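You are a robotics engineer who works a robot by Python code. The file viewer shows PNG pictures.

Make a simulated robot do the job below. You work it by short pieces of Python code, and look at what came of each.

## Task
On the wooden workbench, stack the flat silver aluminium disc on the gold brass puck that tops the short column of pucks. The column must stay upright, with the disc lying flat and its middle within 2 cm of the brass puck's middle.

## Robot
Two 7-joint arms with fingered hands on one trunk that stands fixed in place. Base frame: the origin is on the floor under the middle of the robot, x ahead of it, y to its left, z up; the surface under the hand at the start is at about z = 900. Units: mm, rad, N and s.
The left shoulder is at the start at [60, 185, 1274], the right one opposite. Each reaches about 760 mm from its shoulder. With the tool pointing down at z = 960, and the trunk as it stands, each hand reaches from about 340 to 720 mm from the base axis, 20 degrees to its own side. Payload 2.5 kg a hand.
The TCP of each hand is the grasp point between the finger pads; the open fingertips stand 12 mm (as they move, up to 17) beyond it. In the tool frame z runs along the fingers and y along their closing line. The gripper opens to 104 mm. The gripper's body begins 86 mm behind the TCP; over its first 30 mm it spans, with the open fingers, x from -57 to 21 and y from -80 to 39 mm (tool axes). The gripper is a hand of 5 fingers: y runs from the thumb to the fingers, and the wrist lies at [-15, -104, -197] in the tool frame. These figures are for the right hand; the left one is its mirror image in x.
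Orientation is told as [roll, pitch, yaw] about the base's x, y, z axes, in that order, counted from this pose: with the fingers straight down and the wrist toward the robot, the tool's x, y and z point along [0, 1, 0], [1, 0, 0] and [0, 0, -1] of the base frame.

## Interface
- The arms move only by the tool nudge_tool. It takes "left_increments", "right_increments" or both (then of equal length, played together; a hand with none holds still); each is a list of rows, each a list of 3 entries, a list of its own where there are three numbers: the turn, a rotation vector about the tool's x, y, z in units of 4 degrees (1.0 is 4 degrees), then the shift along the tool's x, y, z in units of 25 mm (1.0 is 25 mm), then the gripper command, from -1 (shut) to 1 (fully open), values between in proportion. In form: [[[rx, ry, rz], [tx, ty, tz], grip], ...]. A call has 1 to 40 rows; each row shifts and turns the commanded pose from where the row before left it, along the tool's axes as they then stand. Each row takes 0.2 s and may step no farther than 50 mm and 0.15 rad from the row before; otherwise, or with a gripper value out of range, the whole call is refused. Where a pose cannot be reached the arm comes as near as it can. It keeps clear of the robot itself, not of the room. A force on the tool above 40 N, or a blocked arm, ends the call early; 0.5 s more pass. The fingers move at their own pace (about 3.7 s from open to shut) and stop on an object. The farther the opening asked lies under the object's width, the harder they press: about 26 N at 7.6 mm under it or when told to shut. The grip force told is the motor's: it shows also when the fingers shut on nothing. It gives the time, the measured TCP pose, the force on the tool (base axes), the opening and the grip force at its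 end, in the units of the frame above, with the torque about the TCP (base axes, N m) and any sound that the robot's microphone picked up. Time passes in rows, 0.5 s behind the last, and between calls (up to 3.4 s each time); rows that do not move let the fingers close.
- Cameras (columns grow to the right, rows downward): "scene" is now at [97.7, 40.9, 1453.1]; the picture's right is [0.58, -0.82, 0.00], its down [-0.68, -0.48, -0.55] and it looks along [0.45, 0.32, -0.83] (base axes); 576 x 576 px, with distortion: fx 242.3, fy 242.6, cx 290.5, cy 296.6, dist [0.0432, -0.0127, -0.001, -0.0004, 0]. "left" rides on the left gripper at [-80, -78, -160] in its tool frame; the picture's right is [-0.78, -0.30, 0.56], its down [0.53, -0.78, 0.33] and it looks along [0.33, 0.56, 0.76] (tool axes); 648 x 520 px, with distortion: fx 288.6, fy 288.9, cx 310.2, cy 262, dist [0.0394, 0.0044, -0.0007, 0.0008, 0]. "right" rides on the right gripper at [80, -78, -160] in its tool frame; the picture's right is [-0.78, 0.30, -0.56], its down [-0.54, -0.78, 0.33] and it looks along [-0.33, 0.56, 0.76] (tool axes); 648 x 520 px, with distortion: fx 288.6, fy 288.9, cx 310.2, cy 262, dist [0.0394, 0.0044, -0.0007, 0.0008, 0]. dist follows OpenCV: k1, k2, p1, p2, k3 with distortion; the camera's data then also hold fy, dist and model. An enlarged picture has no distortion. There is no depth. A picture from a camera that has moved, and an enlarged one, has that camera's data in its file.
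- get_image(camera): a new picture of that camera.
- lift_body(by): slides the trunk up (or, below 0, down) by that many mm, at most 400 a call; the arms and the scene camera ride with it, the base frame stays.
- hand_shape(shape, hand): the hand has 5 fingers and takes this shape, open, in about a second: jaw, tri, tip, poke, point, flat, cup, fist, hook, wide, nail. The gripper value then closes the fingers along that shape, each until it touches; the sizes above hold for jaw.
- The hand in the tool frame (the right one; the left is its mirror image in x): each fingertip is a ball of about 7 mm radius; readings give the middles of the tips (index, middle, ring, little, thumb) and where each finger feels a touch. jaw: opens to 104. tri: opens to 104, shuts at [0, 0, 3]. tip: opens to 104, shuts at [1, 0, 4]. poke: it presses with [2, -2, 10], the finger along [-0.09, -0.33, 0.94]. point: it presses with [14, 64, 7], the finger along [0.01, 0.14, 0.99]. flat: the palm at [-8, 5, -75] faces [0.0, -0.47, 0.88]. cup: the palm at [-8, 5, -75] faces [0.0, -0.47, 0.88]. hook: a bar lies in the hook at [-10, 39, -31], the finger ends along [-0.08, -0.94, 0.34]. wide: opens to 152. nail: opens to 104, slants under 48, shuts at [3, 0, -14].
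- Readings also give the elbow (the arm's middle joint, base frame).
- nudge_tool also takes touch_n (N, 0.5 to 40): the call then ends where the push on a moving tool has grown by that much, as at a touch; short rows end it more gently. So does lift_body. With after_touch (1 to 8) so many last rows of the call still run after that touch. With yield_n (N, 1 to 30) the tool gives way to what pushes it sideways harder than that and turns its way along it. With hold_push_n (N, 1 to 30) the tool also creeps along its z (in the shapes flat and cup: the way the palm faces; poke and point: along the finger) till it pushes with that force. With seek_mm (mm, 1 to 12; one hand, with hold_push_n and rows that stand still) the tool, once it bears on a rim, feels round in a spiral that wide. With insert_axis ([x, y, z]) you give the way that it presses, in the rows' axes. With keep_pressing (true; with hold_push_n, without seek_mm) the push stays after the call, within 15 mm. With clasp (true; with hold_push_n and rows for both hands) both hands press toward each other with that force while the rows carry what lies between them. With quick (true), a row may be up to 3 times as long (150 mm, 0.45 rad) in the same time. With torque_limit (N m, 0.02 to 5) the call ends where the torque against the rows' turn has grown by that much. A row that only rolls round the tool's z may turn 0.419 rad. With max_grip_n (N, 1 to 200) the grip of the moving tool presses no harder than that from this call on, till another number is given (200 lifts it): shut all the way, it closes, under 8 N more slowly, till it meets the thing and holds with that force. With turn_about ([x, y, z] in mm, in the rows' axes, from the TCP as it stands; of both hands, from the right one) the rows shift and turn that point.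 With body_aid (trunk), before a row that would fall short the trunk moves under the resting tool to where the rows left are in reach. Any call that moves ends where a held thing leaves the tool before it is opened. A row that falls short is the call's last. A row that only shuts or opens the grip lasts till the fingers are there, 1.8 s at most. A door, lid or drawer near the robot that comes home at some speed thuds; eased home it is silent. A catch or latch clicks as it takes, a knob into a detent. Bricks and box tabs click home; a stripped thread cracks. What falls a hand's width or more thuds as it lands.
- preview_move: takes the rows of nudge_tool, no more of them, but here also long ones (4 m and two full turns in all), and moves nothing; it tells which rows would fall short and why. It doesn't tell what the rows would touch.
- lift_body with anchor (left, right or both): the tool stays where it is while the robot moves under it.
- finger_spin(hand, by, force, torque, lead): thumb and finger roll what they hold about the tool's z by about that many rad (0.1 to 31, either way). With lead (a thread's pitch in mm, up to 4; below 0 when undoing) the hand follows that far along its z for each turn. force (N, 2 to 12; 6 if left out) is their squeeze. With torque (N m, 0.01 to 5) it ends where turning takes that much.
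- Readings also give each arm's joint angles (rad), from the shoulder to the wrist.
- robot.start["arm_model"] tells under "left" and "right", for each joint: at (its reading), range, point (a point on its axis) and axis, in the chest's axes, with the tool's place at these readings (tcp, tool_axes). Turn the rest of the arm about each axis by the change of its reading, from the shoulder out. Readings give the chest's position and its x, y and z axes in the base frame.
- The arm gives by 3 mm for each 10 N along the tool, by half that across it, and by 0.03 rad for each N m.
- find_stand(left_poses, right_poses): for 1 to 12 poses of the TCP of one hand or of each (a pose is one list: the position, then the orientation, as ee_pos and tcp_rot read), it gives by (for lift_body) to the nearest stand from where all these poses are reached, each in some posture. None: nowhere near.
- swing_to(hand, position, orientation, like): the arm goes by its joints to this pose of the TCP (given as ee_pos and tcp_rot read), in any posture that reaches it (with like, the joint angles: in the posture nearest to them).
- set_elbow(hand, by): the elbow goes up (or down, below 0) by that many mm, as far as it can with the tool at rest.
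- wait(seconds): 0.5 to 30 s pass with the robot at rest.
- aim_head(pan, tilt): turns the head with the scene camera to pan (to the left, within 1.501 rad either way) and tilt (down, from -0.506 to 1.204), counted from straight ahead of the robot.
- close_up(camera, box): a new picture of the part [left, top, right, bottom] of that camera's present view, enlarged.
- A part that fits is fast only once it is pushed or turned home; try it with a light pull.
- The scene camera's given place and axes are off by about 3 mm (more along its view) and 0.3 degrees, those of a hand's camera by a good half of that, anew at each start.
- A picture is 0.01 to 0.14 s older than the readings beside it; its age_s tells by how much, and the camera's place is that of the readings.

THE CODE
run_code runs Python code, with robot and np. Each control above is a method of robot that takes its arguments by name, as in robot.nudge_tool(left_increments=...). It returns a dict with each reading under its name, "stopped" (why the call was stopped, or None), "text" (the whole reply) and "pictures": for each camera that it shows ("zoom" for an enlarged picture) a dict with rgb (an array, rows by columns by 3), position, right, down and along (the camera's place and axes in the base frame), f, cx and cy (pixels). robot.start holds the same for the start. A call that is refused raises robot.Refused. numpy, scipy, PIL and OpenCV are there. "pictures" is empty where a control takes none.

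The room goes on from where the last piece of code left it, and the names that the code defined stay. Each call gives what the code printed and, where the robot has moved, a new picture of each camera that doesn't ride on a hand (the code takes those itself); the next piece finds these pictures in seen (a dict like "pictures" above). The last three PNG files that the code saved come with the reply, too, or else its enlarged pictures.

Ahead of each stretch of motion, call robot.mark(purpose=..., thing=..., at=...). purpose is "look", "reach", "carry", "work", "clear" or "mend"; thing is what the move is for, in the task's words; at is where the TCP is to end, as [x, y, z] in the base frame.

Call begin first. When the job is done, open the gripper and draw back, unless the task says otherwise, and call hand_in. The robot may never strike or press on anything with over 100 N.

Request:
begin()

```text
The code runs in /workdir/runs/start0.
time_s: 0.0
left_ee_pos: [394.0, 357.3, 1238.7]
left_tcp_rot: [-0.001, 0.001, 0.001]
left_wrist_force: [-0.5, 0.4, -0.2]
left_torque: [0.01, -0.01, 0.0]
left_finger_gap: 103.6
left_grip_force: 0.0
left_shape: jaw
left_fingertips: [[-5.7, 57.9, 3.0], [11.1, 59.2, 3.8], [27.7, 59.6, 0.2], [42.7, 57.0, -19.0], [0.1, -59.0, 1.3]]
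left_joint angles: [0.286, 1.759, 0.197, 1.92, 1.682, -1.354, 0.389]
left_elbow: [62.3, 449.5, 1335.0]
right_ee_pos: [531.7, 17.2, 1140.4]
right_tcp_rot: [-0.001, -0.001, 0.0]
right_wrist_force: [-0.7, 0.9, 0.0]
right_torque: [0.02, -0.03, 0.0]
right_finger_gap: 103.6
right_grip_force: 0.0
right_shape: jaw
right_fingertips: [[5.9, 57.5, 3.1], [-11.2, 59.5, 4.1], [-28.3, 58.5, 0.1], [-42.8, 57.0, -18.5], [0.1, -59.0, 2.1]]
right_joint angles: [1.421, 0.192, -1.134, 1.492, 0.771, -1.686, 1.072]
right_elbow: [328.3, -214.9, 1244.7]
trunk travel left (down, up): [-669.0, 271.0]
chest position: [1.0, 0.2, 1274.8]
chest axes: [[1.0, 0.0, 0.0], [0.0, 1.0, 0.0], [0.0, 0.0, 1.0]]
head pan, tilt: [0.616, 0.983]
at 0 s; pictures: scene
```

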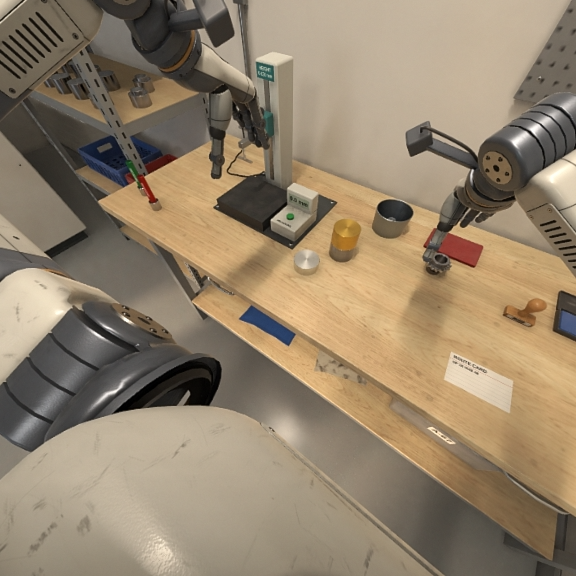

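```python
import numpy as np, cv2
from PIL import Image
s=robot.start
print(s.keys())
print({k:v for k,v in s['pictures']['scene'].items() if k!='rgb'})
r=robot.close_up(camera='scene',box=[280,200,380,300])
z=r['pictures']['zoom']
print({k:v for k,v in z.items() if k!='rgb'}, z['rgb'].shape)
Image.fromarray(z['rgb']).save('z1.png')
z1=z
r=robot.close_up(camera='scene',box=[190,130,490,430])
Image.fromarray(r['pictures']['zoom']['rgb']).save('z2.png')
print(s['arm_model'])
```

```text
dict_keys(['stopped', 'text', 'time_s', 'left_ee_pos', 'left_tcp_rot', 'left_wrist_force', 'left_torque', 'left_finger_gap', 'left_grip_force', 'left_shape', 'left_fingertips', 'left_joint angles', 'left_elbow', 'right_ee_pos', 'right_tcp_rot', 'right_wrist_force', 'right_torque', 'right_finger_gap', 'right_grip_force', 'right_shape', 'right_fingertips', 'right_joint angles', 'right_elbow', 'trunk travel left (down, up)', 'chest position', 'chest axes', 'head pan, tilt', 'pictures', 'arm_model'])
{'position': array([  97.7,   40.9, 1453.1]), 'right': array([ 0.5777, -0.8162,  0.    ]), 'down': array([-0.6791, -0.4807, -0.5547]), 'along': array([ 0.4528,  0.3205, -0.832 ]), 'f': 242.3, 'cx': 290.5, 'cy': 296.6, 'fy': 242.6, 'dist': array([ 0.0432, -0.0127, -0.001 , -0.0004,  0.    ]), 'model': 'radial', 'age_s': 0.111}
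{'position': array([  97.7,   40.9, 1453.1]), 'right': array([ 0.5777, -0.8162,  0.    ]), 'down': array([-0.6791, -0.4807, -0.5547]), 'along': array([ 0.4528,  0.3205, -0.832 ]), 'f': 1401.9, 'cx': 60.8, 'cy': 555.1, 'age_s': 0.111} (576, 576, 3)
{'left': {'at': [0.28641, 1.75894, 0.1974, 1.92021, 1.6818, -1.35472, 0.38956], 'range': [[-1.15192, 2.96706], [-0.40143, 2.56563], [-2.56563, 2.56563], [0.03491, 2.51327], [-2.86234, 2.86234], [-2.00713, 2.00713], [-3.00197, 3.00197]], 'point': [[60.0, 126.2, 0.0], [60.0, 185.0, 0.0], [55.7, 264.6, 14.5], [63.5, 449.5, 57.7], [139.3, 436.9, 95.2], [289.7, 371.3, 161.1], [322.8, 371.3, 117.1]], 'axis': [[0.0, -1.0, 0.0], [0.9593, 0.0, 0.2825], [0.0528, -0.9824, -0.1794], [0.4602, 0.1834, -0.8686], [-0.8508, 0.3707, -0.3725], [-0.3031, -0.9252, -0.2285], [-0.6017, -0.0001, 0.7987]], 'slides': [False, False, False, False, False, False, False], 'tcp': [394.1, 356.3, -36.2], 'tool_axes': [[-0.0002, 1.0, 0.0], [1.0, 0.0002, -0.0001], [-0.0001, 0.0, -1.0]]}, 'right': {'at': [1.42017, 0.19234, -1.13481, 1.49191, 0.77074, -1.68634, 1.07093], 'range': [[-1.15192, 2.96706], [-0.40143, 2.56563], [-2.56563, 2.56563], [0.03491, 2.51327], [-2.86234, 2.86234], [-2.00713, 2.00713], [-3.00197, 3.00197]], 'point': [[60.0, -126.2, 0.0], [60.0, -185.0, 0.0], [138.6, -200.5, -11.9], [326.7, -218.8, -31.9], [371.5, -151.5, -4.0], [426.4, 2.7, 63.0], [459.5, 2.7, 19.0]], 'axis': [[0.0, -1.0, 0.0], [-0.15, 0.0, -0.9887], [0.9705, -0.1912, -0.1472], [0.0562, -0.4145, 0.9083], [0.3104, 0.8719, 0.3787], [0.7014, -0.479, 0.5278], [0.6015, 0.0005, -0.7989]], 'slides': [False, False, False, False, False, False, False], 'tcp': [530.8, 17.8, -134.3], 'tool_axes': [[-0.0006, 1.0, 0.0002], [1.0, 0.0006, -0.0004], [-0.0004, 0.0002, -1.0]]}}
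at 0 s; pictures: z1.png, z2.png
```

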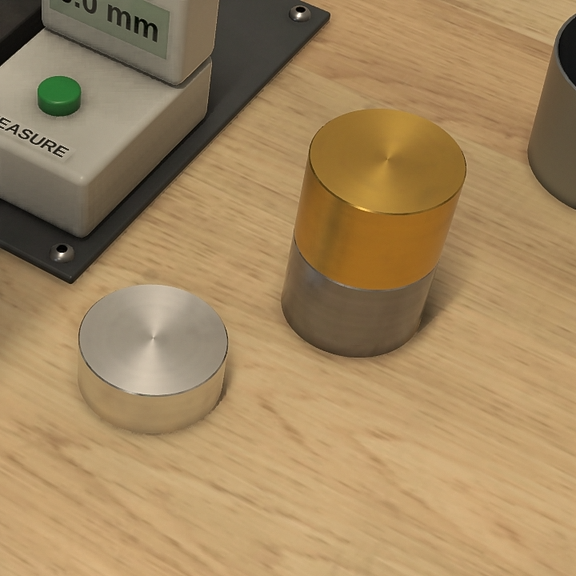

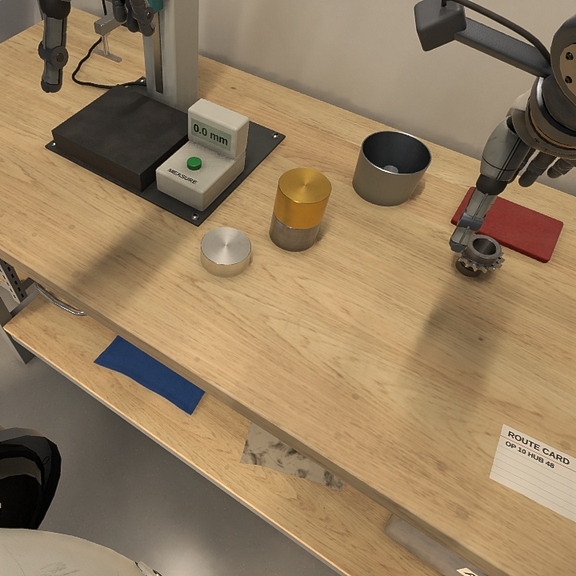

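```python
def ray(p,u,v):
    if 'dist' in p and p.get('dist') is not None:
        K=np.array([[p['f'],0,p['cx']],[0,p.get('fy',p['f']),p['cy']],[0,0,1]])
        x,y=cv2.undistortPoints(np.array([[[u,v]]],float),K,np.array(p['dist']))[0,0]
    else:
        x=(u-p['cx'])/p['f'];y=(v-p['cy'])/p.get('fy',p['f'])
    d=np.array(p['right'])*x+np.array(p['down'])*y+np.array(p['along'])
    return np.array(p['position']),d/np.linalg.norm(d)
def onz(p,u,v,z):
    o,d=ray(p,u,v);return o+d*(z-o[2])/d[2]
def proj(p,X):
    X=np.atleast_2d(np.array(X,float))-np.array(p['position'])
    c=np.stack([X@p['right'],X@p['down'],X@p['along']],1)
    K=np.array([[p['f'],0,p['cx']],[0,p.get('fy',p['f']),p['cy']],[0,0,1]])
    d=np.array(p['dist']) if p.get('dist') is not None else np.zeros(5)
    return cv2.projectPoints(c,np.zeros(3),np.zeros(3),K,d)[0][:,0]
for zz in (920,925,930): print(zz,onz(z1,153.5,339,zz))
for zz in (980,990,1000): print(zz,onz(z1,388,160,zz))
L0=robot.get_image(camera='left')['pictures']['left']
R0=robot.get_image(camera='right')['pictures']['right']
Image.fromarray(L0['rgb']).save('l.png');Image.fromarray(R0['rgb']).save('r.png')
for p in (L0,R0): print({k:v for k,v in p.items() if k!='rgb'})
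```

```text
920 [523.09930036 284.1555206  920.        ]
925 [519.10943635 281.87400193 925.        ]
930 [515.11957235 279.59248326 930.        ]
980 [643.1707441  226.78628514 980.        ]
990 [631.64103063 222.85717322 990.        ]
1000 [ 620.11131717  218.9280613  1000.        ]
{'position': array([ 317.6,  275.5, 1397.8]), 'right': array([-0.2946, -0.7766, -0.5569]), 'down': array([-0.7774,  0.5337, -0.3331]), 'along': array([ 0.5558,  0.3348, -0.7609]), 'f': 288.6, 'cx': 310.2, 'cy': 262.0, 'fy': 288.9, 'dist': array([ 0.0394,  0.0044, -0.0007,  0.0008,  0.    ]), 'model': 'radial', 'age_s': 0.108}
{'position': array([ 452.3,   96.2, 1299.6]), 'right': array([ 0.2962, -0.7765,  0.5561]), 'down': array([-0.7769, -0.5346, -0.3327]), 'along': array([ 0.5556, -0.3335, -0.7616]), 'f': 288.6, 'cx': 310.2, 'cy': 262.0, 'fy': 288.9, 'dist': array([ 0.0394,  0.0044, -0.0007,  0.0008,  0.    ]), 'model': 'radial', 'age_s': 0.112}
at 0 s; pictures: l.png, r.png
```

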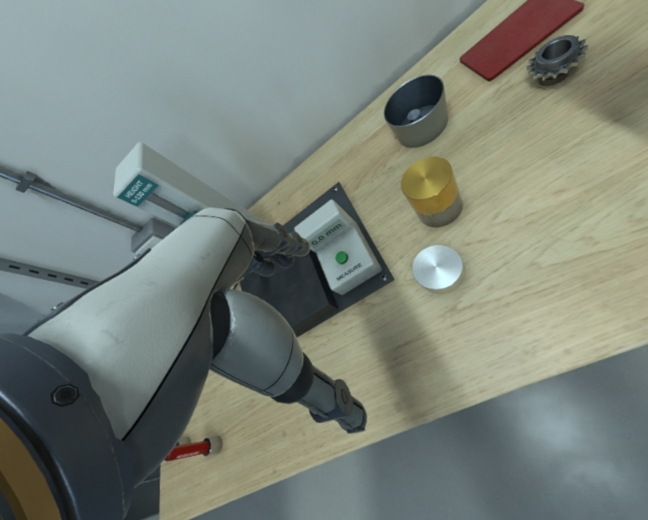

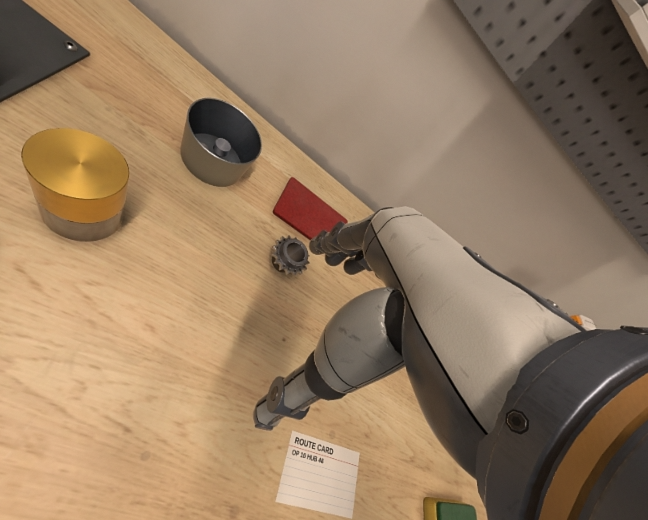

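```python
zl=robot.close_up(camera='left',box=[360,145,510,305])['pictures']['zoom']
zr=robot.close_up(camera='right',box=[5,110,155,260])['pictures']['zoom']
Image.fromarray(zl['rgb']).save('zl.png');Image.fromarray(zr['rgb']).save('zr.png')
for p in (zl,zr): print({k:v for k,v in p.items() if k!='rgb'},p['rgb'].shape)
```

```text
{'position': array([ 317.6,  275.5, 1397.8]), 'right': array([-0.2946, -0.7766, -0.5569]), 'down': array([-0.7774,  0.5337, -0.3331]), 'along': array([ 0.5558,  0.3348, -0.7609]), 'f': 944.9, 'cx': -77.1, 'cy': 379.2, 'age_s': 0.108} (520, 648, 3)
{'position': array([ 452.3,   96.2, 1299.6]), 'right': array([ 0.2962, -0.7765,  0.5561]), 'down': array([-0.7769, -0.5346, -0.3327]), 'along': array([ 0.5556, -0.3335, -0.7616]), 'f': 1022.8, 'cx': 1111.6, 'cy': 525.8, 'age_s': 0.112} (520, 648, 3)
at 0 s; pictures: zl.png, zr.png
```

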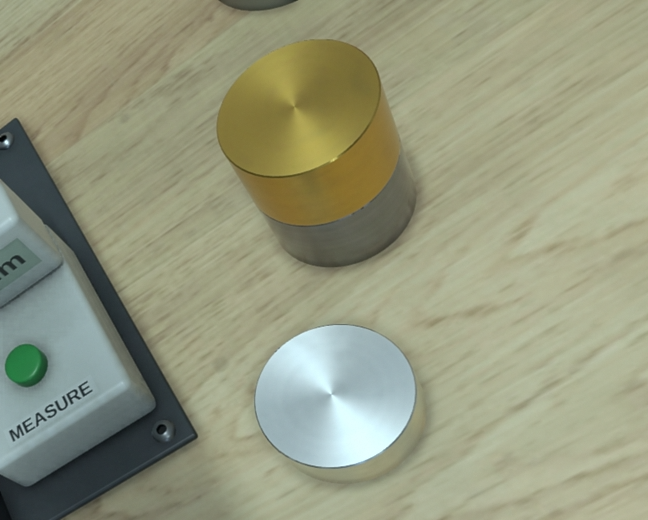

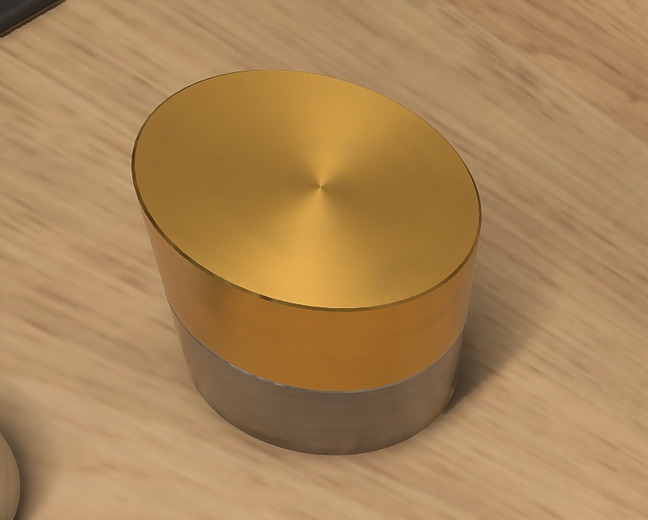

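```python
def tri(obs):
    A=np.zeros((3,3));b=np.zeros(3);rs=[]
    for p,u,v in obs:
        o,d=ray(p,u,v);M=np.eye(3)-np.outer(d,d);A+=M;b+=M@o;rs.append((o,M))
    X=np.linalg.solve(A,b)
    return X,[round(float(np.linalg.norm(M@(X-o))),2) for o,M in rs]
B,e=tri([(z1,388,160),(zl,295,107),(zr,320,186)]);print(B,e)
print(tri([(zl,295,107),(zr,320,186)]))
D,e=tri([(z1,153.5,339),(zl,332,395)]);print(D,e)
def circ(c,r,n=90):
    t=np.linspace(0,2*np.pi,n);return np.stack([c[0]+r*np.cos(t),c[1]+r*np.sin(t),np.full(n,c[2])],1)
def rad(p,c,pts):
    c0=onz(p,*c[0],c[1])
    return c0,[round(float(np.linalg.norm(onz(p,u,v,c[1])-c0)),1) for u,v in pts]
print(rad(z1,((388,160),B[2]),[(309,155),(466,168),(380,213),(390,109)]))
print(rad(zr,((320,186),B[2]),[(132,165),(481,215),(340,311),(275,70)]))
print(rad(z1,((153.5,339),D[2]),[(79,342),(228,340),(150,395),(155,285)]))
print(rad(zl,((332,395),D[2]),[(255,400),(416,392),(330,468),(340,324)]))
from scipy.optimize import brentq
def botz(p,cpx,ztop,r,u,v):
    c0=onz(p,*cpx,ztop)
    zs=np.arange(860,ztop,0.1)
    er=[abs(np.linalg.norm(onz(p,u,v,z)[:2]-c0[:2])-r) for z in zs]
    er=np.array(er)
    idx=[i for i in range(1,len(zs)-1) if er[i]<er[i-1] and er[i]<=er[i+1]]
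    return zs[idx]
for r_ in (34,35,36):
  print(r_,botz(z1,(388,160),B[2],r_,352,356),botz(zr,(320,186),B[2],r_,335,455),botz(zl,(295,107),B[2],r_,335,267))
for r_ in (31,32,33):
  print(r_,botz(z1,(153.5,339),D[2],r_,148,434),botz(zl,(332,395),D[2],r_,345,483))
```

```text
[ 613.84713054  218.46062087 1003.46735617] [1.97, 1.39, 1.33]
(array([ 614.35091441,  219.38032311, 1001.25637156]), [0.76, 0.76])
[509.56554088 277.99502456 935.13081899] [1.52, 1.52]
(array([ 616.11355485,  217.56569825, 1003.46735617]), [37.3, 36.6, 37.1, 37.4])
(array([ 612.34029968,  218.07506589, 1003.46735617]), [36.6, 36.8, 37.4, 35.9])
(array([511.02531834, 277.2512714 , 935.13081899]), [36.9, 36.8, 36.2, 36.9])
(array([508.27840012, 278.93961266, 935.13081899]), [36.7, 36.6, 36.6, 37.2])
34 [903.1] [898.2] [898.5]
35 [904.1] [900.6] [900.6]
36 [905.2] [903.] [902.7]
31 [898.8] [883.6]
32 [900.1] [888.]
33 [901.3] [892.2]
at 0 s; pictures: none, as the robot has not moved
```

```python
print('screw',tri([(z1,62,250),(zl,162,429)]))
print('plate corner',tri([(z1,73,278),(zl,196,437)]))
print('button',tri([(z1,59,90),(zl,24,363)]))
print('box bottom corner',tri([(z1,82,237),(zl,155,408)]))
print('screw2',tri([(z1,300,10),(zl,2,139),(R0,70,45)]))
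z3=robot.close_up(camera='scene',box=[250,165,350,265])['pictures']['zoom']
Image.fromarray(z3['rgb']).save('z3.png')
def over(p,cs,name):
    im=np.ascontiguousarray(p['rgb']).copy()
    im=cv2.resize(im,None,fx=1.5,fy=1.5,interpolation=cv2.INTER_CUBIC)
    for c,r in cs:
        for q in proj(p,circ(c,r,60)):
            q=(q+0.5)*1.5-0.5
            if np.all(np.abs(q)<5000): cv2.circle(im,(int(round(q[0])),int(round(q[1]))),1,(255,0,0),-1)
    Image.fromarray(im).save(name)
b=onz(z1,388,160,1003);d=onz(z1,153.5,339,934)
over(z1,[(b,37),([b[0],b[1],905],37),(d,37),([d[0],d[1],905],37)],'o1.png')
b=onz(zl,295,107,1002);d=onz(zl,332,395,933)
over(zl,[(b,37),([b[0],b[1],904],37),(d,37),([d[0],d[1],904],37)],'o2.png')
```

```text
screw (array([549.15951033, 361.53876467, 917.10802072]), [1.62, 1.62])
plate corner (array([537.21841227, 347.25616945, 913.78949419]), [2.75, 2.75])
button (array([603.77284166, 402.64505681, 966.95412899]), [2.07, 2.07])
box bottom corner (array([563.32890071, 359.1051845 , 916.48783837]), [2.33, 2.33])
screw2 (array([805.31607722, 363.0760513 , 914.52509648]), [3.48, 2.15, 2.73])
at 0 s; pictures: z3.png, o1.png, o2.png
```

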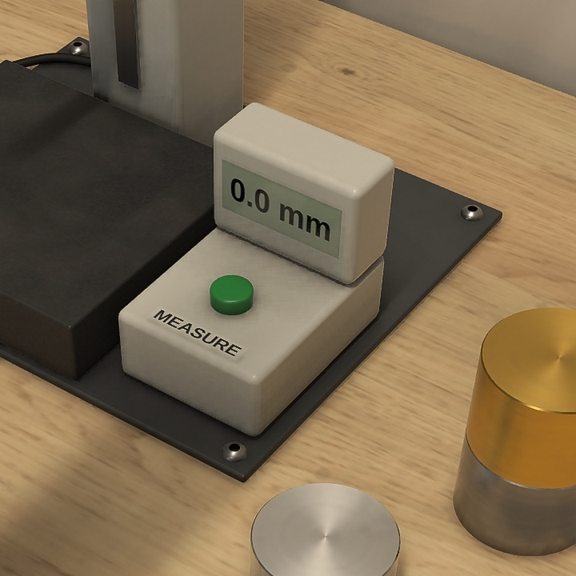

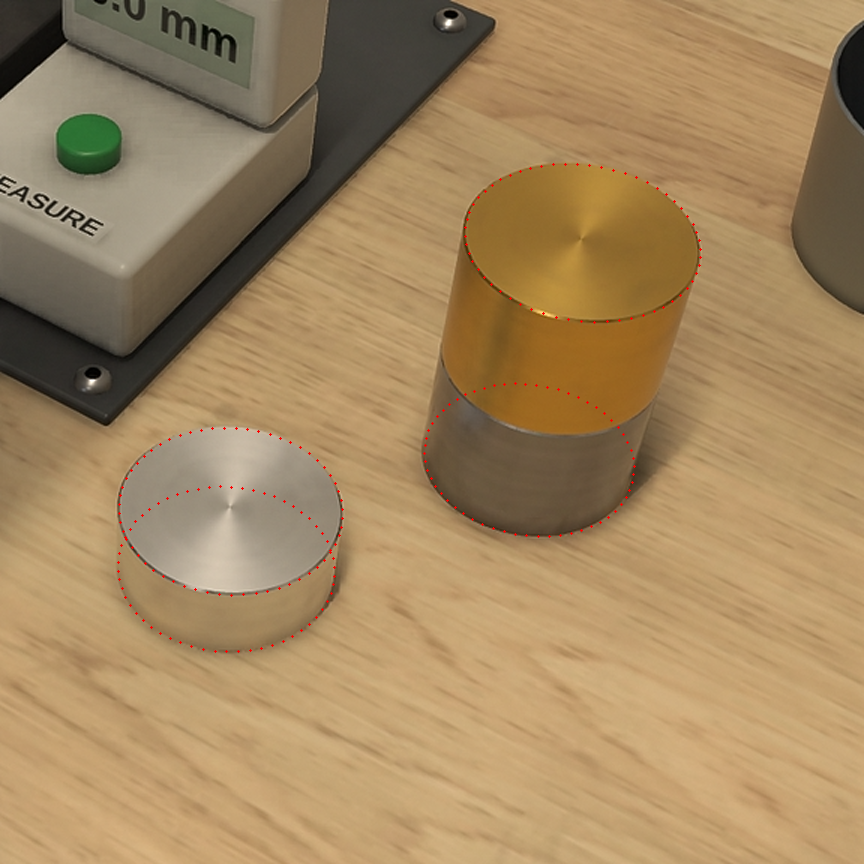

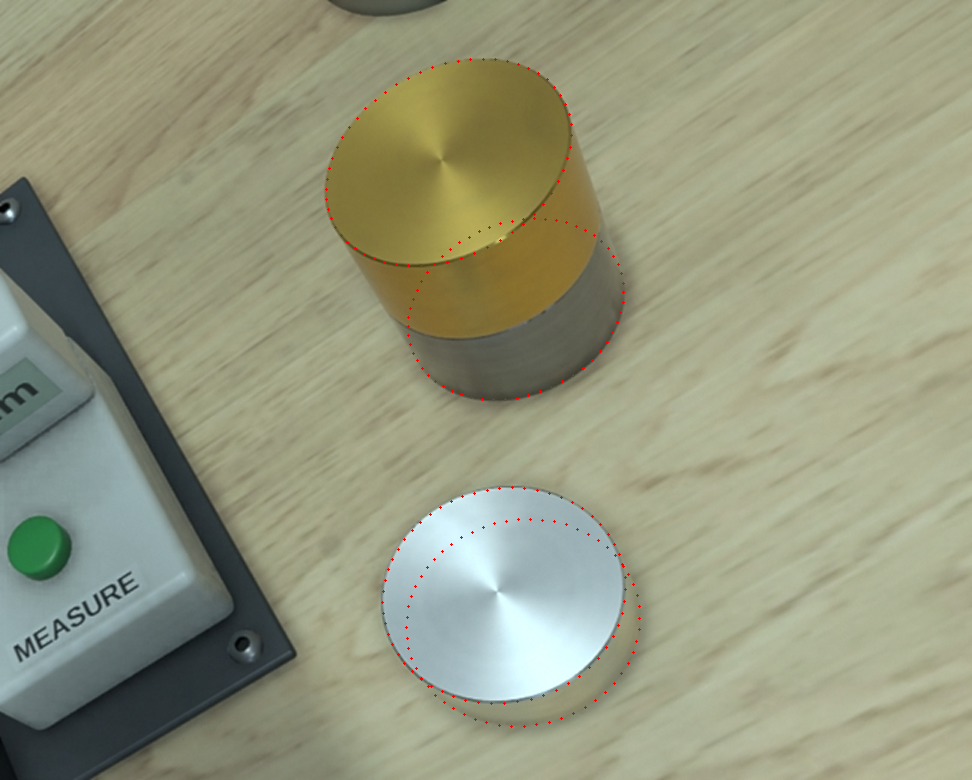

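```python
from scipy.spatial.transform import Rotation as Rot
R_0=np.array([[0,1,0],[1,0,0],[0,0,-1]],float).T
def toolR(rpy): return Rot.from_euler('xyz',rpy).as_matrix()@R_0
def rows_from(pts,grip,R=R_0):
    pts=np.array(pts,float)
    g=np.broadcast_to(grip,(len(pts)-1,))
    return [[[0,0,0],list(map(float,R.T@(b-a)/25)),float(gg)] for a,b,gg in zip(pts[:-1],pts[1:],g)]
def bez(P,n):
    P=np.array(P,float)
    from math import comb
    t=np.linspace(0,1,400);k=len(P)-1
    C=sum(comb(k,i)*(t**i*(1-t)**(k-i))[:,None]*P[i] for i in range(k+1))
    s=np.r_[0,np.cumsum(np.linalg.norm(np.diff(C,axis=0),axis=1))]
    u=np.linspace(0,1,n+1);u=(1-np.cos(np.pi*u))/2*s[-1]
    return np.stack([np.interp(u,s,C[:,j]) for j in range(3)],1)
p0=np.array(s['left_ee_pos'])
pts=[p0,[509,275,1030],[509,275,925],[509,275,1060],[614,215,1060],[614,215,1024],[614,215,1100],[520,290,1180]]
print(robot.preview_move(left_increments=rows_from(pts,1))['text'])
```

```text
left hand would fall short: row 2, 4, 5, 6 (row 2: joint 1, 2 at its end (1 is at the shoulder); short by 6.0 mm and 0.0 rad; another posture of the arm reaches the last pose; with body_aid the robot looks for a place from which the rows are in reach)
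left fingertips at the last pose, as now bent (base frame): [[578.0, 283.0, 1176.0], [579.0, 300.0, 1175.0], [580.0, 317.0, 1179.0], [577.0, 332.0, 1198.0], [461.0, 289.0, 1177.0]]
at 0 s; pictures: scene
```

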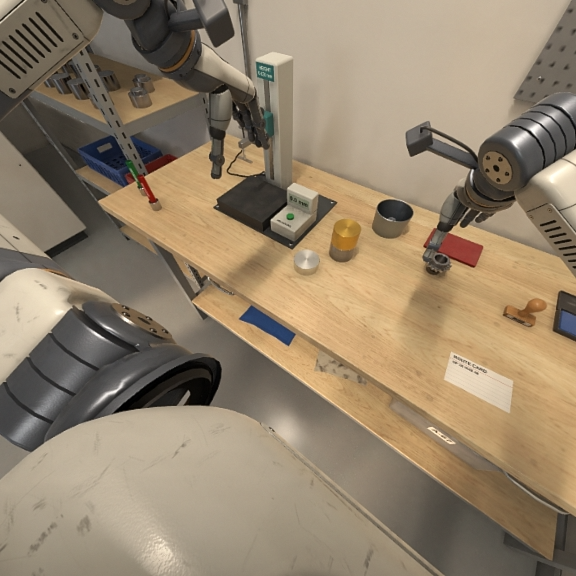

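```python
from scipy.optimize import least_squares
M=s['arm_model']['left'];chest=np.array(s['chest position'])
def fk(q,M=M):
    Rm=np.eye(3);t=np.zeros(3);P=[]
    for i in range(7):
        a=np.array(M['axis'][i]);a/=np.linalg.norm(a);p=np.array(M['point'][i])
        P.append(Rm@p+t+chest)
        Ri=Rot.from_rotvec(a*(q[i]-M['at'][i])).as_matrix()
        t=Rm@(p-Ri@p)+t;Rm=Rm@Ri
    return Rm@np.array(M['tcp'])+t+chest,Rm@np.array(M['tool_axes']).T,np.array(P)
lo,hi=np.array(M['range']).T
def ik(pos,Rt,q0,w=0.5):
    def f(q):
        p,Rm,_=fk(q)
        return np.r_[p-pos,200*Rot.from_matrix(Rm@Rt.T).as_rotvec(),w*(q-q0)]
    r=least_squares(f,np.clip(q0,lo+1e-3,hi-1e-3),bounds=(lo,hi))
    return r.x,np.linalg.norm(r.fun[:6])
np.set_printoptions(precision=2,suppress=True,linewidth=160)
qs=np.array(s['left_joint angles'])
print(fk(qs)[0],fk(qs)[2][3])
for seed in (qs,np.array([0.8,0.8,-0.6,1.5,1.2,-1.0,0.5]),np.array([0.6,1.1,-0.3,1.5,1.4,-0.8,0.5]),np.array([1.0,0.5,-0.9,1.3,1.0,-1.0,0.8])):
    q=seed;print('seed',seed)
    for p in pts[1:]:
        q,e=ik(np.array(p,float),R_0,q);print(p,q,round(e,2),'elbow',fk(q)[2][3])
print(robot.find_stand(left_poses=[list(map(float,p))+[0,0,0] for p in pts[1:]])['text'])
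```

```text
[ 395.18  356.5  1238.42] [  64.52  449.7  1332.51]
seed [ 0.29  1.76  0.2   1.92  1.68 -1.35  0.39]
[509, 275, 1030] [ 0.64  0.91 -0.48  1.79  0.8  -1.35  0.48] 0.0 elbow [ 178.83  392.71 1146.91]
[509, 275, 925] [ 0.46  0.84 -0.54  1.64  0.65 -1.06  0.47] 0.0 elbow [ 159.74  379.19 1113.79]
[509, 275, 1060] [ 0.72  0.91 -0.47  1.81  0.84 -1.43  0.48] 0.0 elbow [ 187.4   393.58 1156.89]
[614, 215, 1060] [ 1.05  0.52 -0.66  1.26  0.67 -1.36  0.37] 0.0 elbow [ 277.29  309.34 1169.4 ]
[614, 215, 1024] [ 0.98  0.52 -0.67  1.24  0.64 -1.28  0.38] 0.0 elbow [ 270.02  308.35 1154.61]
[614, 215, 1100] [ 1.14  0.52 -0.65  1.26  0.69 -1.45  0.36] 0.0 elbow [ 286.1   308.15 1188.1 ]
[520, 290, 1180] [ 1.1   0.84 -0.45  1.66  0.93 -1.72  0.36] 0.0 elbow [ 234.5   381.32 1205.95]
seed [ 0.8  0.8 -0.6  1.5  1.2 -1.   0.5]
[509, 275, 1030] [ 0.77  1.02 -0.7   1.79  0.88 -1.24  0.58] 0.0 elbow [ 178.06  408.76 1176.7 ]
[509, 275, 925] [ 0.59  0.94 -0.77  1.64  0.71 -0.98  0.6 ] 0.0 elbow [ 167.05  395.72 1141.61]
[509, 275, 1060] [ 0.84  1.02 -0.67  1.81  0.92 -1.32  0.56] 0.0 elbow [ 184.14  409.   1185.06]
[614, 215, 1060] [ 1.12  0.59 -0.82  1.26  0.77 -1.3   0.44] 0.0 elbow [ 276.58  323.27 1186.68]
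[614, 215, 1024] [ 1.06  0.59 -0.84  1.24  0.75 -1.21  0.45] 0.0 elbow [ 270.72  322.11 1171.95]
[614, 215, 1100] [ 1.21  0.58 -0.81  1.26  0.8  -1.38  0.43] 0.0 elbow [ 283.88  322.02 1204.74]
[520, 290, 1180] [ 1.2   0.95 -0.64  1.66  1.05 -1.62  0.43] 0.0 elbow [ 222.51  397.5  1228.49]
seed [ 0.6  1.1 -0.3  1.5  1.4 -0.8  0.5]
[509, 275, 1030] [ 0.73  0.99 -0.64  1.79  0.86 -1.27  0.55] 0.0 elbow [ 178.08  405.08 1168.74]
[509, 275, 925] [ 0.55  0.92 -0.71  1.64  0.7  -1.    0.57] 0.0 elbow [ 164.89  391.89 1134.12]
[509, 275, 1060] [ 0.8   1.   -0.61  1.81  0.9  -1.35  0.54] 0.0 elbow [ 184.84  405.42 1177.5 ]
[614, 215, 1060] [ 1.1   0.57 -0.78  1.26  0.75 -1.32  0.42] 0.0 elbow [ 276.74  319.72 1181.72]
[614, 215, 1024] [ 1.04  0.57 -0.79  1.24  0.72 -1.23  0.43] 0.0 elbow [ 270.47  318.62 1166.99]
[614, 215, 1100] [ 1.19  0.57 -0.76  1.26  0.77 -1.4   0.41] 0.0 elbow [ 284.47  318.47 1199.96]
[520, 290, 1180] [ 1.16  0.92 -0.58  1.66  1.02 -1.65  0.41] 0.0 elbow [ 225.62  393.63 1222.27]
seed [ 1.   0.5 -0.9  1.3  1.  -1.   0.8]
[509, 275, 1030] [ 0.92  1.09 -0.92  1.79  0.94 -1.16  0.65] 0.0 elbow [ 178.74  417.62 1201.16]
[509, 275, 925] [ 0.73  1.01 -0.99  1.64  0.75 -0.9   0.7 ] 0.0 elbow [ 174.57  405.08 1165.  ]
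[509, 275, 1060] [ 0.98  1.09 -0.88  1.81  0.98 -1.24  0.62] 0.0 elbow [ 182.64  417.82 1208.51]
[614, 215, 1060] [ 1.2   0.64 -0.99  1.26  0.87 -1.23  0.51] 0.0 elbow [ 276.24  333.42 1204.06]
[614, 215, 1024] [ 1.14  0.64 -1.    1.24  0.84 -1.15  0.52] 0.0 elbow [ 271.8   332.05 1189.34]
[614, 215, 1100] [ 1.28  0.64 -0.97  1.26  0.9  -1.32  0.49] 0.0 elbow [ 282.01  332.25 1221.58]
[520, 290, 1180] [ 1.31  1.02 -0.83  1.66  1.14 -1.53  0.47] 0.0 elbow [ 213.44  407.39 1248.34]
by: 0.0
at 0 s; pictures: scene
```

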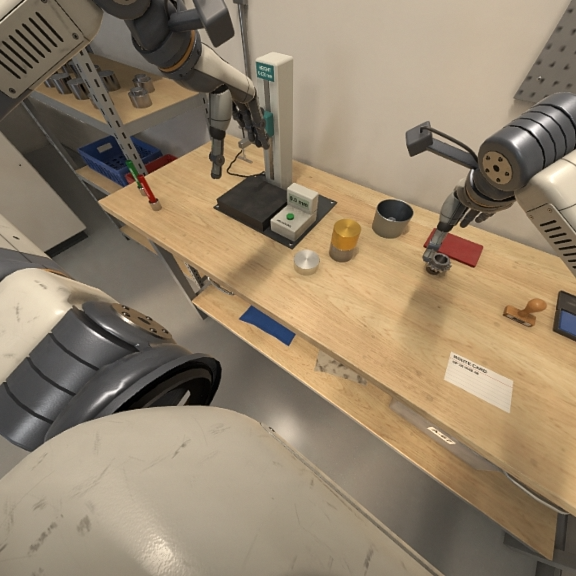

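```python
pre=np.array([508,275,1030.])
qg,e=ik(pre,R_0,qs)
for t in np.linspace(0,1,11):
    p,Rm,P=fk(qs+(qg-qs)*t)
    print(round(t,1),p,Rot.from_matrix(Rm@R_0.T).as_euler('xyz'),'cam',p+Rm@np.array([-80,-78,-160]),'idx',p+Rm@np.array([-6,59,3]))
```

```text
0.0 [ 395.18  356.5  1238.42] [-0.  0. -0.] cam [ 317.21  276.54 1398.45] idx [ 454.18  350.49 1235.41]
0.1 [ 404.61  368.18 1216.31] [-0.02 -0.    0.03] cam [ 329.04  288.64 1377.7 ] idx [ 463.79  364.19 1213.53]
0.2 [ 414.39  375.41 1192.72] [-0.04  0.    0.06] cam [ 341.23  296.4  1355.48] idx [ 473.66  373.01 1189.92]
0.3 [ 424.67  378.04 1168.37] [-0.05  0.01  0.08] cam [ 353.69  299.58 1332.35] idx [ 483.96  376.76 1165.35]
0.4 [ 435.49  376.01 1143.93] [-0.05  0.01  0.09] cam [ 366.28  298.01 1308.88] idx [ 494.77  375.38 1140.6 ]
0.5 [ 446.85  369.39 1120.09] [-0.06  0.02  0.1 ] cam [ 378.8   291.67 1285.66] idx [ 506.11  368.93 1116.44]
0.6 [ 458.69  358.32 1097.49] [-0.05  0.02  0.09] cam [ 390.99  280.65 1263.22] idx [ 517.93  357.59 1093.58]
0.7 [ 470.89  343.05 1076.71] [-0.05  0.02  0.08] cam [ 402.54  265.13 1242.06] idx [ 530.12  341.59 1072.67]
0.8 [ 483.31  323.85 1058.25] [-0.04  0.02  0.06] cam [ 413.13  245.42 1222.59] idx [ 542.5   321.26 1054.29]
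0.9 [ 495.76  301.05 1042.56] [-0.02  0.01  0.03] cam [ 422.39  221.89 1205.15] idx [ 554.88  296.94 1038.93]
1.0 [ 508.  275. 1030.] [-0. -0. -0.] cam [ 430.  195. 1190.] idx [ 567.  269. 1027.]
at 0 s; pictures: none, as the robot has not moved
```

```python
robot.mark(purpose='reach',thing='flat silver aluminium disc',at=[509,274,925])
r=robot.swing_to(hand='left',position=list(map(float,pre)),orientation=[0,0,0],like=list(map(float,qg)))
print(r['text'])
L1=robot.get_image(camera='left')['pictures']['left']
Image.fromarray(L1['rgb']).save('l.png')
def zoom_at(cam,p,X,h):
    u,v=proj(p,X)[0]
    H,W=p['rgb'].shape[:2]
    box=[max(0,int(u-h*W/H)),max(0,int(v-h)),min(W,int(u+h*W/H)),min(H,int(v+h))]
    return robot.close_up(camera=cam,box=box)['pictures']['zoom']
zd=zoom_at('left',L1,D-[0,0,10],65);zb=zoom_at('left',L1,B-[0,0,40],85)
Image.fromarray(zd['rgb']).save('zd.png');Image.fromarray(zb['rgb']).save('zb.png')
print(proj(zd,D),proj(zb,B))
```

```text
time_s: 2.2
left_ee_pos: [509.1, 273.7, 1029.3]
left_tcp_rot: [0.003, -0.003, -0.001]
left_wrist_force: [0.4, 0.5, 0.1]
left_torque: [-0.03, 0.01, 0.0]
left_finger_gap: 103.5
left_grip_force: 0.0
left_shape: jaw
left_fingertips: [[-5.7, 57.9, 3.0], [11.1, 59.2, 3.8], [27.7, 59.6, 0.2], [42.7, 57.0, -19.0], [0.1, -59.0, 1.3]]
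left_joint angles: [0.644, 0.911, -0.483, 1.794, 0.798, -1.344, 0.48]
left_elbow: [177.0, 392.4, 1146.3]
right_ee_pos: [531.6, 17.2, 1140.5]
right_tcp_rot: [-0.001, -0.001, 0.0]
right_wrist_force: [0.4, -0.6, -0.8]
right_torque: [0.03, 0.01, -0.06]
right_finger_gap: 103.6
right_grip_force: 0.1
right_shape: jaw
right_fingertips: [[5.9, 57.5, 3.1], [-11.2, 59.5, 4.1], [-28.3, 58.5, 0.1], [-42.8, 57.0, -18.5], [0.1, -59.0, 2.1]]
right_joint angles: [1.421, 0.192, -1.134, 1.492, 0.771, -1.686, 1.072]
right_elbow: [328.3, -214.9, 1244.7]
trunk travel left (down, up): [-669.0, 271.0]
chest position: [0.9, 0.3, 1274.8]
chest axes: [[1.0, 0.0, 0.0002], [0.0, 1.0, -0.0001], [-0.0002, 0.0001, 1.0]]
head pan, tilt: [0.616, 0.983]
[[311.46 255.58]] [[268.06 190.98]]
at 2 s; pictures: scene, l.png, zd.png, zb.png
```

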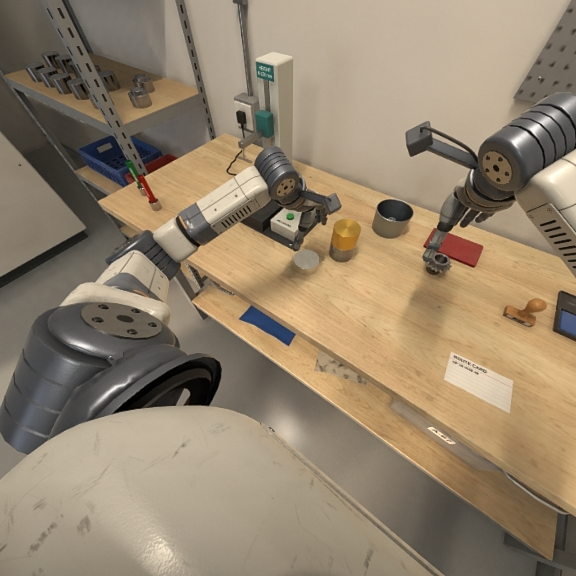

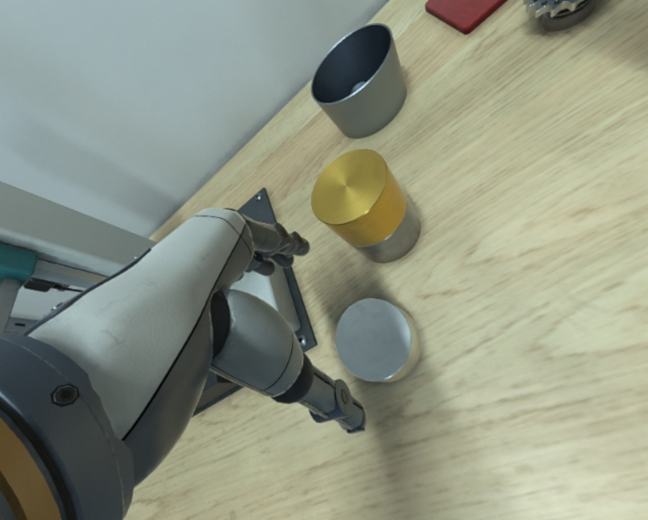

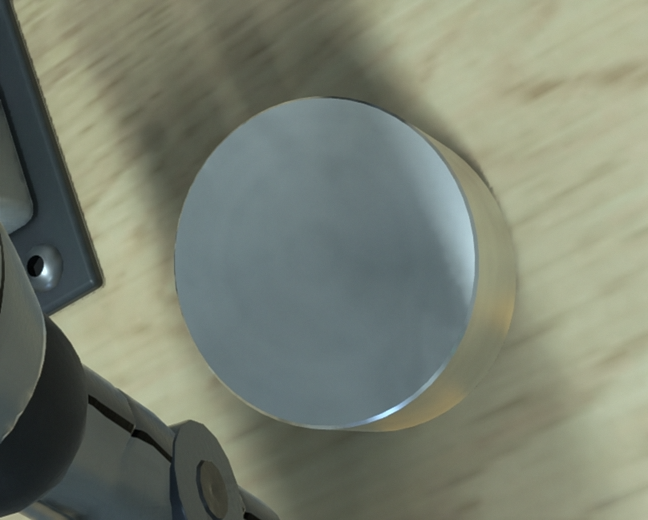

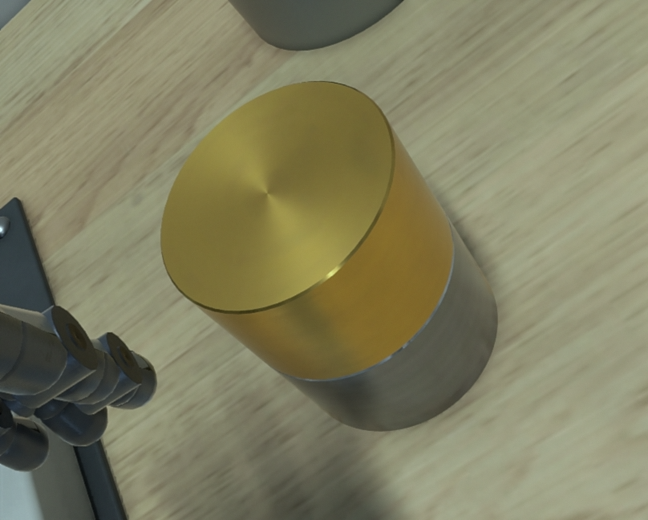

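```python
print('B',tri([(zl,295,107),(zr,320,186),(zb,268,194)]),tri([(z1,388,160),(zl,295,107),(zr,320,186),(zb,268,194)]))
def fit(obs,x0):
    def f(x):
        out=[]
        for p,top,bot,w in obs:
            out+=[w*(np.linalg.norm(onz(p,u,v,x[2])[:2]-x[:2])-x[3]) for u,v in top]
            out+=[w*(np.linalg.norm(onz(p,u,v,x[4])[:2]-x[:2])-x[3]) for u,v in bot]
        return out
    r=least_squares(f,x0);return r.x,r.fun
print(fit([(zd,[(174,260),(320,96),(479,255),(330,430),(215,375),(215,148),(430,388),(440,155)],[(517,270),(385,432),(470,392)],1),
 (zl,[(255,400),(416,392),(330,468),(340,324)],[(345,483)],0.6),
 (z1,[(79,342),(228,340),(150,395),(155,285)],[(148,434)],0.3)],[510,278,934,37,904]))
print(fit([(zb,[(161,240),(320,81),(395,150),(235,313),(340,270)],[(380,431),(497,320)],1),
 (zr,[(132,165),(481,215),(340,311),(275,70)],[(335,455)],0.7),
 (zl,[(217,123),(381,88),(320,39),(275,178)],[(335,267)],0.6),
 (z1,[(309,155),(466,168),(380,213),(390,109)],[(352,356)],0.3)],[614,218,1002,37,904]))
pts=[[508,275,1030],[510,274,923],[510,274,1060],[615,215,1060],[615,215,1020],[615,215,1100],[570,260,1150]]
print(robot.preview_move(left_increments=rows_from(pts,1))['text'])
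```

```text
B (array([ 614.19,  219.24, 1001.77]), [0.69, 0.87, 0.32]) (array([ 613.96,  218.64, 1003.07]), [2.2, 1.15, 1.25, 0.57])
(array([509.9 , 277.96, 933.33,  36.95, 904.6 ]), array([-0.27,  0.24,  0.14,  0.  , -0.44,  0.07,  0.33, -0.25,  0.38, -0.07, -0.23,  0.2 , -0.37,  0.63, -0.55,  0.61, -0.4 ,  0.43, -0.87,  0.7 , -0.56]))
(array([ 613.43,  218.8 , 1002.45,   36.91,  905.08]), array([-0.08, -0.04, -0.26, -0.24,  0.21, -0.2 , -0.34, -0.03, -0.01,  0.85, -0.99,  0.88,  0.86, -0.61, -0.03,  0.37,  0.44, -0.61,  0.69, -0.88,  1.11,
       -0.82]))
every row is in reach
left fingertips at the last pose, as now bent (base frame): [[628.0, 254.0, 1147.0], [629.0, 271.0, 1146.0], [630.0, 288.0, 1150.0], [627.0, 303.0, 1169.0], [511.0, 260.0, 1148.0]]
at 2 s; pictures: scene
```

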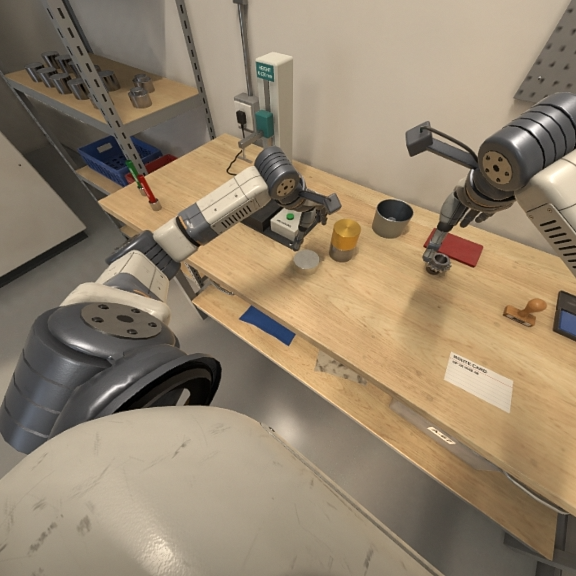

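```python
def show(r):
    for k in ('stopped','time_s','left_ee_pos','left_tcp_rot','left_wrist_force','left_torque','left_finger_gap','left_grip_force','left_fingertips'): print(k,r.get(k))
    for k in r:
        if k not in s and k!='text': print(k,r[k])
cur=np.array(r['left_ee_pos'])
goal=np.array([510,274,924.])
robot.mark(purpose='reach',thing='flat silver aluminium disc',at=list(map(float,goal)))
path=bez([cur,goal],9)
r=robot.nudge_tool(left_increments=rows_from(path,np.linspace(1,0.84,9)))
show(r)
if r['stopped'] is None and np.linalg.norm(r['left_wrist_force'])<4 and np.linalg.norm(np.array(r['left_ee_pos'])-goal)<4:
    r=robot.nudge_tool(left_increments=[[[0,0,0],[0,0,0],-1]]*2,max_grip_n=20)
    show(r)
L2=robot.get_image(camera='left')['pictures']['left']
Image.fromarray(L2['rgb']).save('l.png')
zd2=zoom_at('left',L2,[510,278,925],100);Image.fromarray(zd2['rgb']).save('zd.png')
zs=robot.close_up(camera='scene',box=[270,200,370,300])['pictures']['zoom'];Image.fromarray(zs['rgb']).save('zs.png')
```

```text
stopped None
time_s 4.4
left_ee_pos [509.6, 274.9, 924.3]
left_tcp_rot [0.001, -0.001, -0.001]
left_wrist_force [0.2, -0.3, 0.1]
left_torque [0.01, -0.01, -0.03]
left_finger_gap 91.9
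left_grip_force 0.0
left_fingertips [[-6.1, 54.7, 4.4], [10.7, 54.9, 4.2], [27.0, 54.6, 0.1], [41.4, 50.7, -16.2], [-0.6, -54.9, 2.3]]
left joints allow a turn about the tool's z of [1.571, -2.269]
stopped None
time_s 6.2
left_ee_pos [509.5, 274.6, 924.7]
left_tcp_rot [0.001, -0.003, -0.001]
left_wrist_force [0.4, -0.7, -0.1]
left_torque [-0.01, 0.02, -0.04]
left_finger_gap 67.8
left_grip_force 19.8
left_fingertips [[-5.8, 40.6, 3.9], [11.1, 42.7, 4.5], [27.7, 37.5, 0.5], [42.5, 35.7, -9.9], [0.3, -41.4, 2.7]]
left_mean force [-0.17, -0.18, 0.05]
left_touch [[-4.7, 36.4, 4.9], [10.9, 37.5, 3.9], [25.1, 32.9, 0.0], None, [-0.3, -36.6, 2.6]]
right_mean force [-0.09, -0.11, -0.14]
left joints allow a turn about the tool's z of [1.571, -2.269]
at 6 s; pictures: scene, l.png, zd.png, zs.png
```

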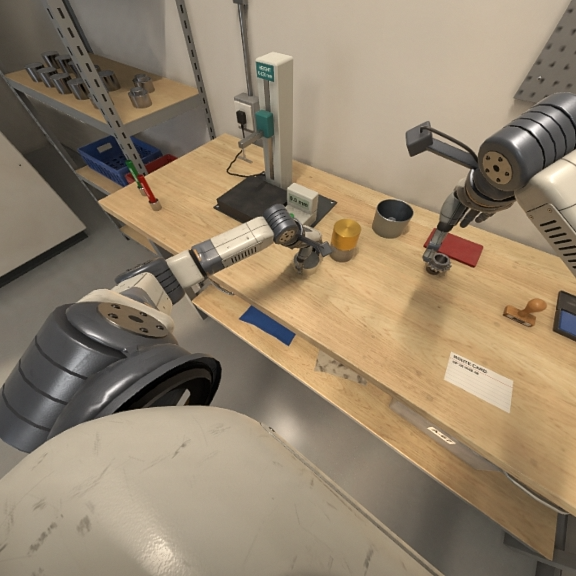

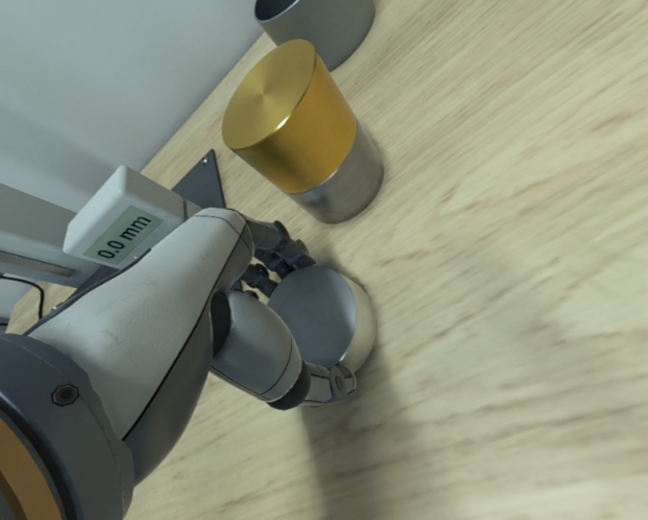

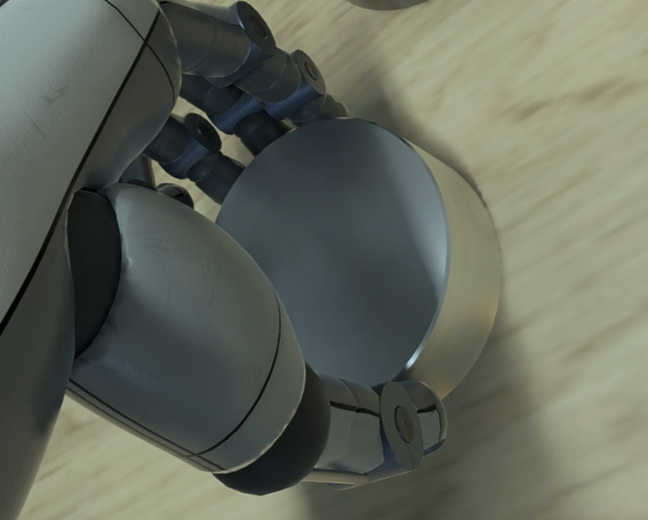

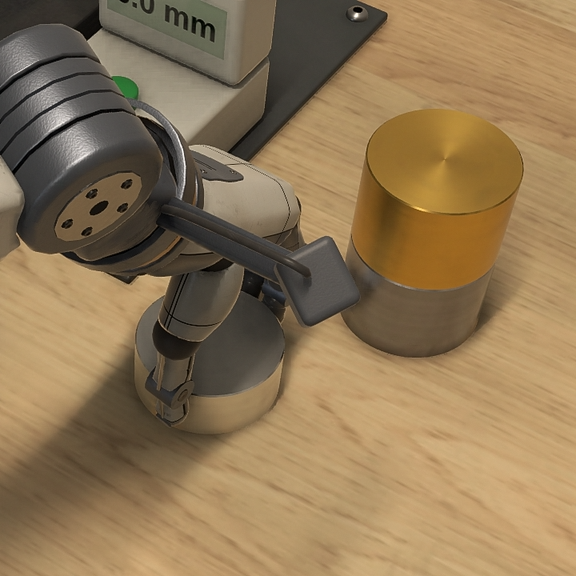

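```python
print(fit([(zd2,[(345,117),(449,240),(425,160),(255,158),(415,358),(220,212)],[(500,270),(470,370),(475,192)],1)],[510,278,934,37,904])[0])
def fitxy(p,top,r_=36.95,x0=(510,278,933)):
    f=lambda x:[np.linalg.norm(onz(p,u,v,x[2])[:2]-x[:2])-r_ for u,v in top]
    q=least_squares(f,x0);return q.x,q.fun
print(fitxy(zd2,[(345,117),(449,240),(425,160),(255,158),(415,358),(220,212)]))
g0=np.array(r['left_ee_pos'])
above=np.array([613.2,215.5,1037.])
path=bez([g0,g0+[0,0,120],g0+[-8,5,175],above+[0,0,50],above],16)
for p in path: print(p,'side gap',round(np.linalg.norm(p[:2]+[0.4,3.4]-[613.5,218.8])-74-20,1),'bottom over top',round(p[2]-20-1002.3,1))
print(robot.preview_move(left_increments=rows_from(path,-1))['text'])
```

```text
[ 432.   192.2 1084.     0.  1084. ]
(array([510.39, 277.66, 929.69]), array([ 0.02, -0.3 ,  0.17,  0.03,  0.15, -0.06]))
[509.5 274.6 924.7] side gap 25.3 bottom over top -97.6
[509.5  274.6  927.19] side gap 25.3 bottom over top -95.1
[509.48 274.61 934.55] side gap 25.3 bottom over top -87.8
[509.44 274.64 946.5 ] side gap 25.4 bottom over top -75.8
[509.45 274.65 962.59] side gap 25.4 bottom over top -59.7
[509.76 274.49 982.19] side gap 25.0 bottom over top -40.1
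[ 511.04  273.79 1004.5 ] side gap 23.6 bottom over top -17.8
[ 514.72  271.73 1028.38] side gap 19.4 bottom over top 6.1
[ 523.42  266.81 1051.43] side gap 9.4 bottom over top 29.1
[ 539.46  257.69 1068.26] side gap -9.1 bottom over top 46.0
[ 559.63  246.18 1074.69] side gap -32.3 bottom over top 52.4
[ 578.91  235.15 1072.95] side gap -54.5 bottom over top 50.7
[ 594.82  226.04 1066.17] side gap -72.8 bottom over top 43.9
[ 605.93  219.67 1056.55] side gap -85.7 bottom over top 34.3
[ 611.57  216.43 1046.61] side gap -92.2 bottom over top 24.3
[ 613.1   215.56 1039.48] side gap -93.8 bottom over top 17.2
[ 613.2  215.5 1037. ] side gap -93.9 bottom over top 14.7
every row is in reach
left fingertips at the last pose, as now bent (base frame): [[653.0, 210.0, 1033.0], [655.0, 227.0, 1033.0], [650.0, 244.0, 1037.0], [647.0, 258.0, 1047.0], [571.0, 216.0, 1034.0]]
at 6 s; pictures: scene
```

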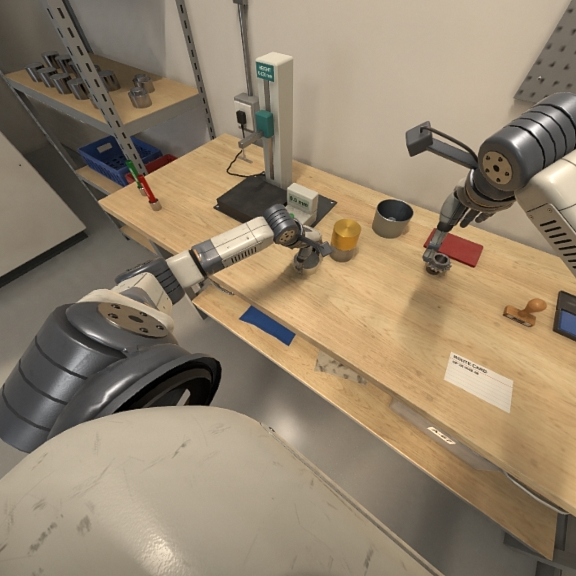

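```python
robot.mark(purpose='carry',thing='flat silver aluminium disc',at=[613.2,215.5,1022])
r=robot.nudge_tool(left_increments=rows_from(path,-1))
show(r)
L3=robot.get_image(camera='left')['pictures']['left']
Image.fromarray(L3['rgb']).save('l.png')
zr3=robot.close_up(camera='right',box=[0,80,190,250])['pictures']['zoom'];Image.fromarray(zr3['rgb']).save('zr.png')
zs=robot.close_up(camera='scene',box=[300,175,400,275])['pictures']['zoom'];Image.fromarray(zs['rgb']).save('zs.png')
```

```text
stopped stopped in row 11 (left hand): the held thing left the tool; the commanded pose is now the measured one
time_s 8.6
left_ee_pos [560.1, 245.8, 1073.0]
left_tcp_rot [0.0, 0.002, -0.003]
left_wrist_force [0.1, -0.2, -0.2]
left_torque [-0.06, 0.01, 0.0]
left_finger_gap 23.2
left_grip_force 0.1
left_fingertips [[-6.3, 18.9, 3.6], [11.3, 23.2, 3.9], [27.3, 27.5, 1.2], [42.6, 28.0, -12.0], [-0.9, -17.2, 3.2]]
left joints allow a turn about the tool's z of [1.396, -1.92]
stopped in row 11 (left hand) the held thing left the tool; the commanded pose is now the measured one
at 9 s; pictures: scene, l.png, zr.png, zs.png
```

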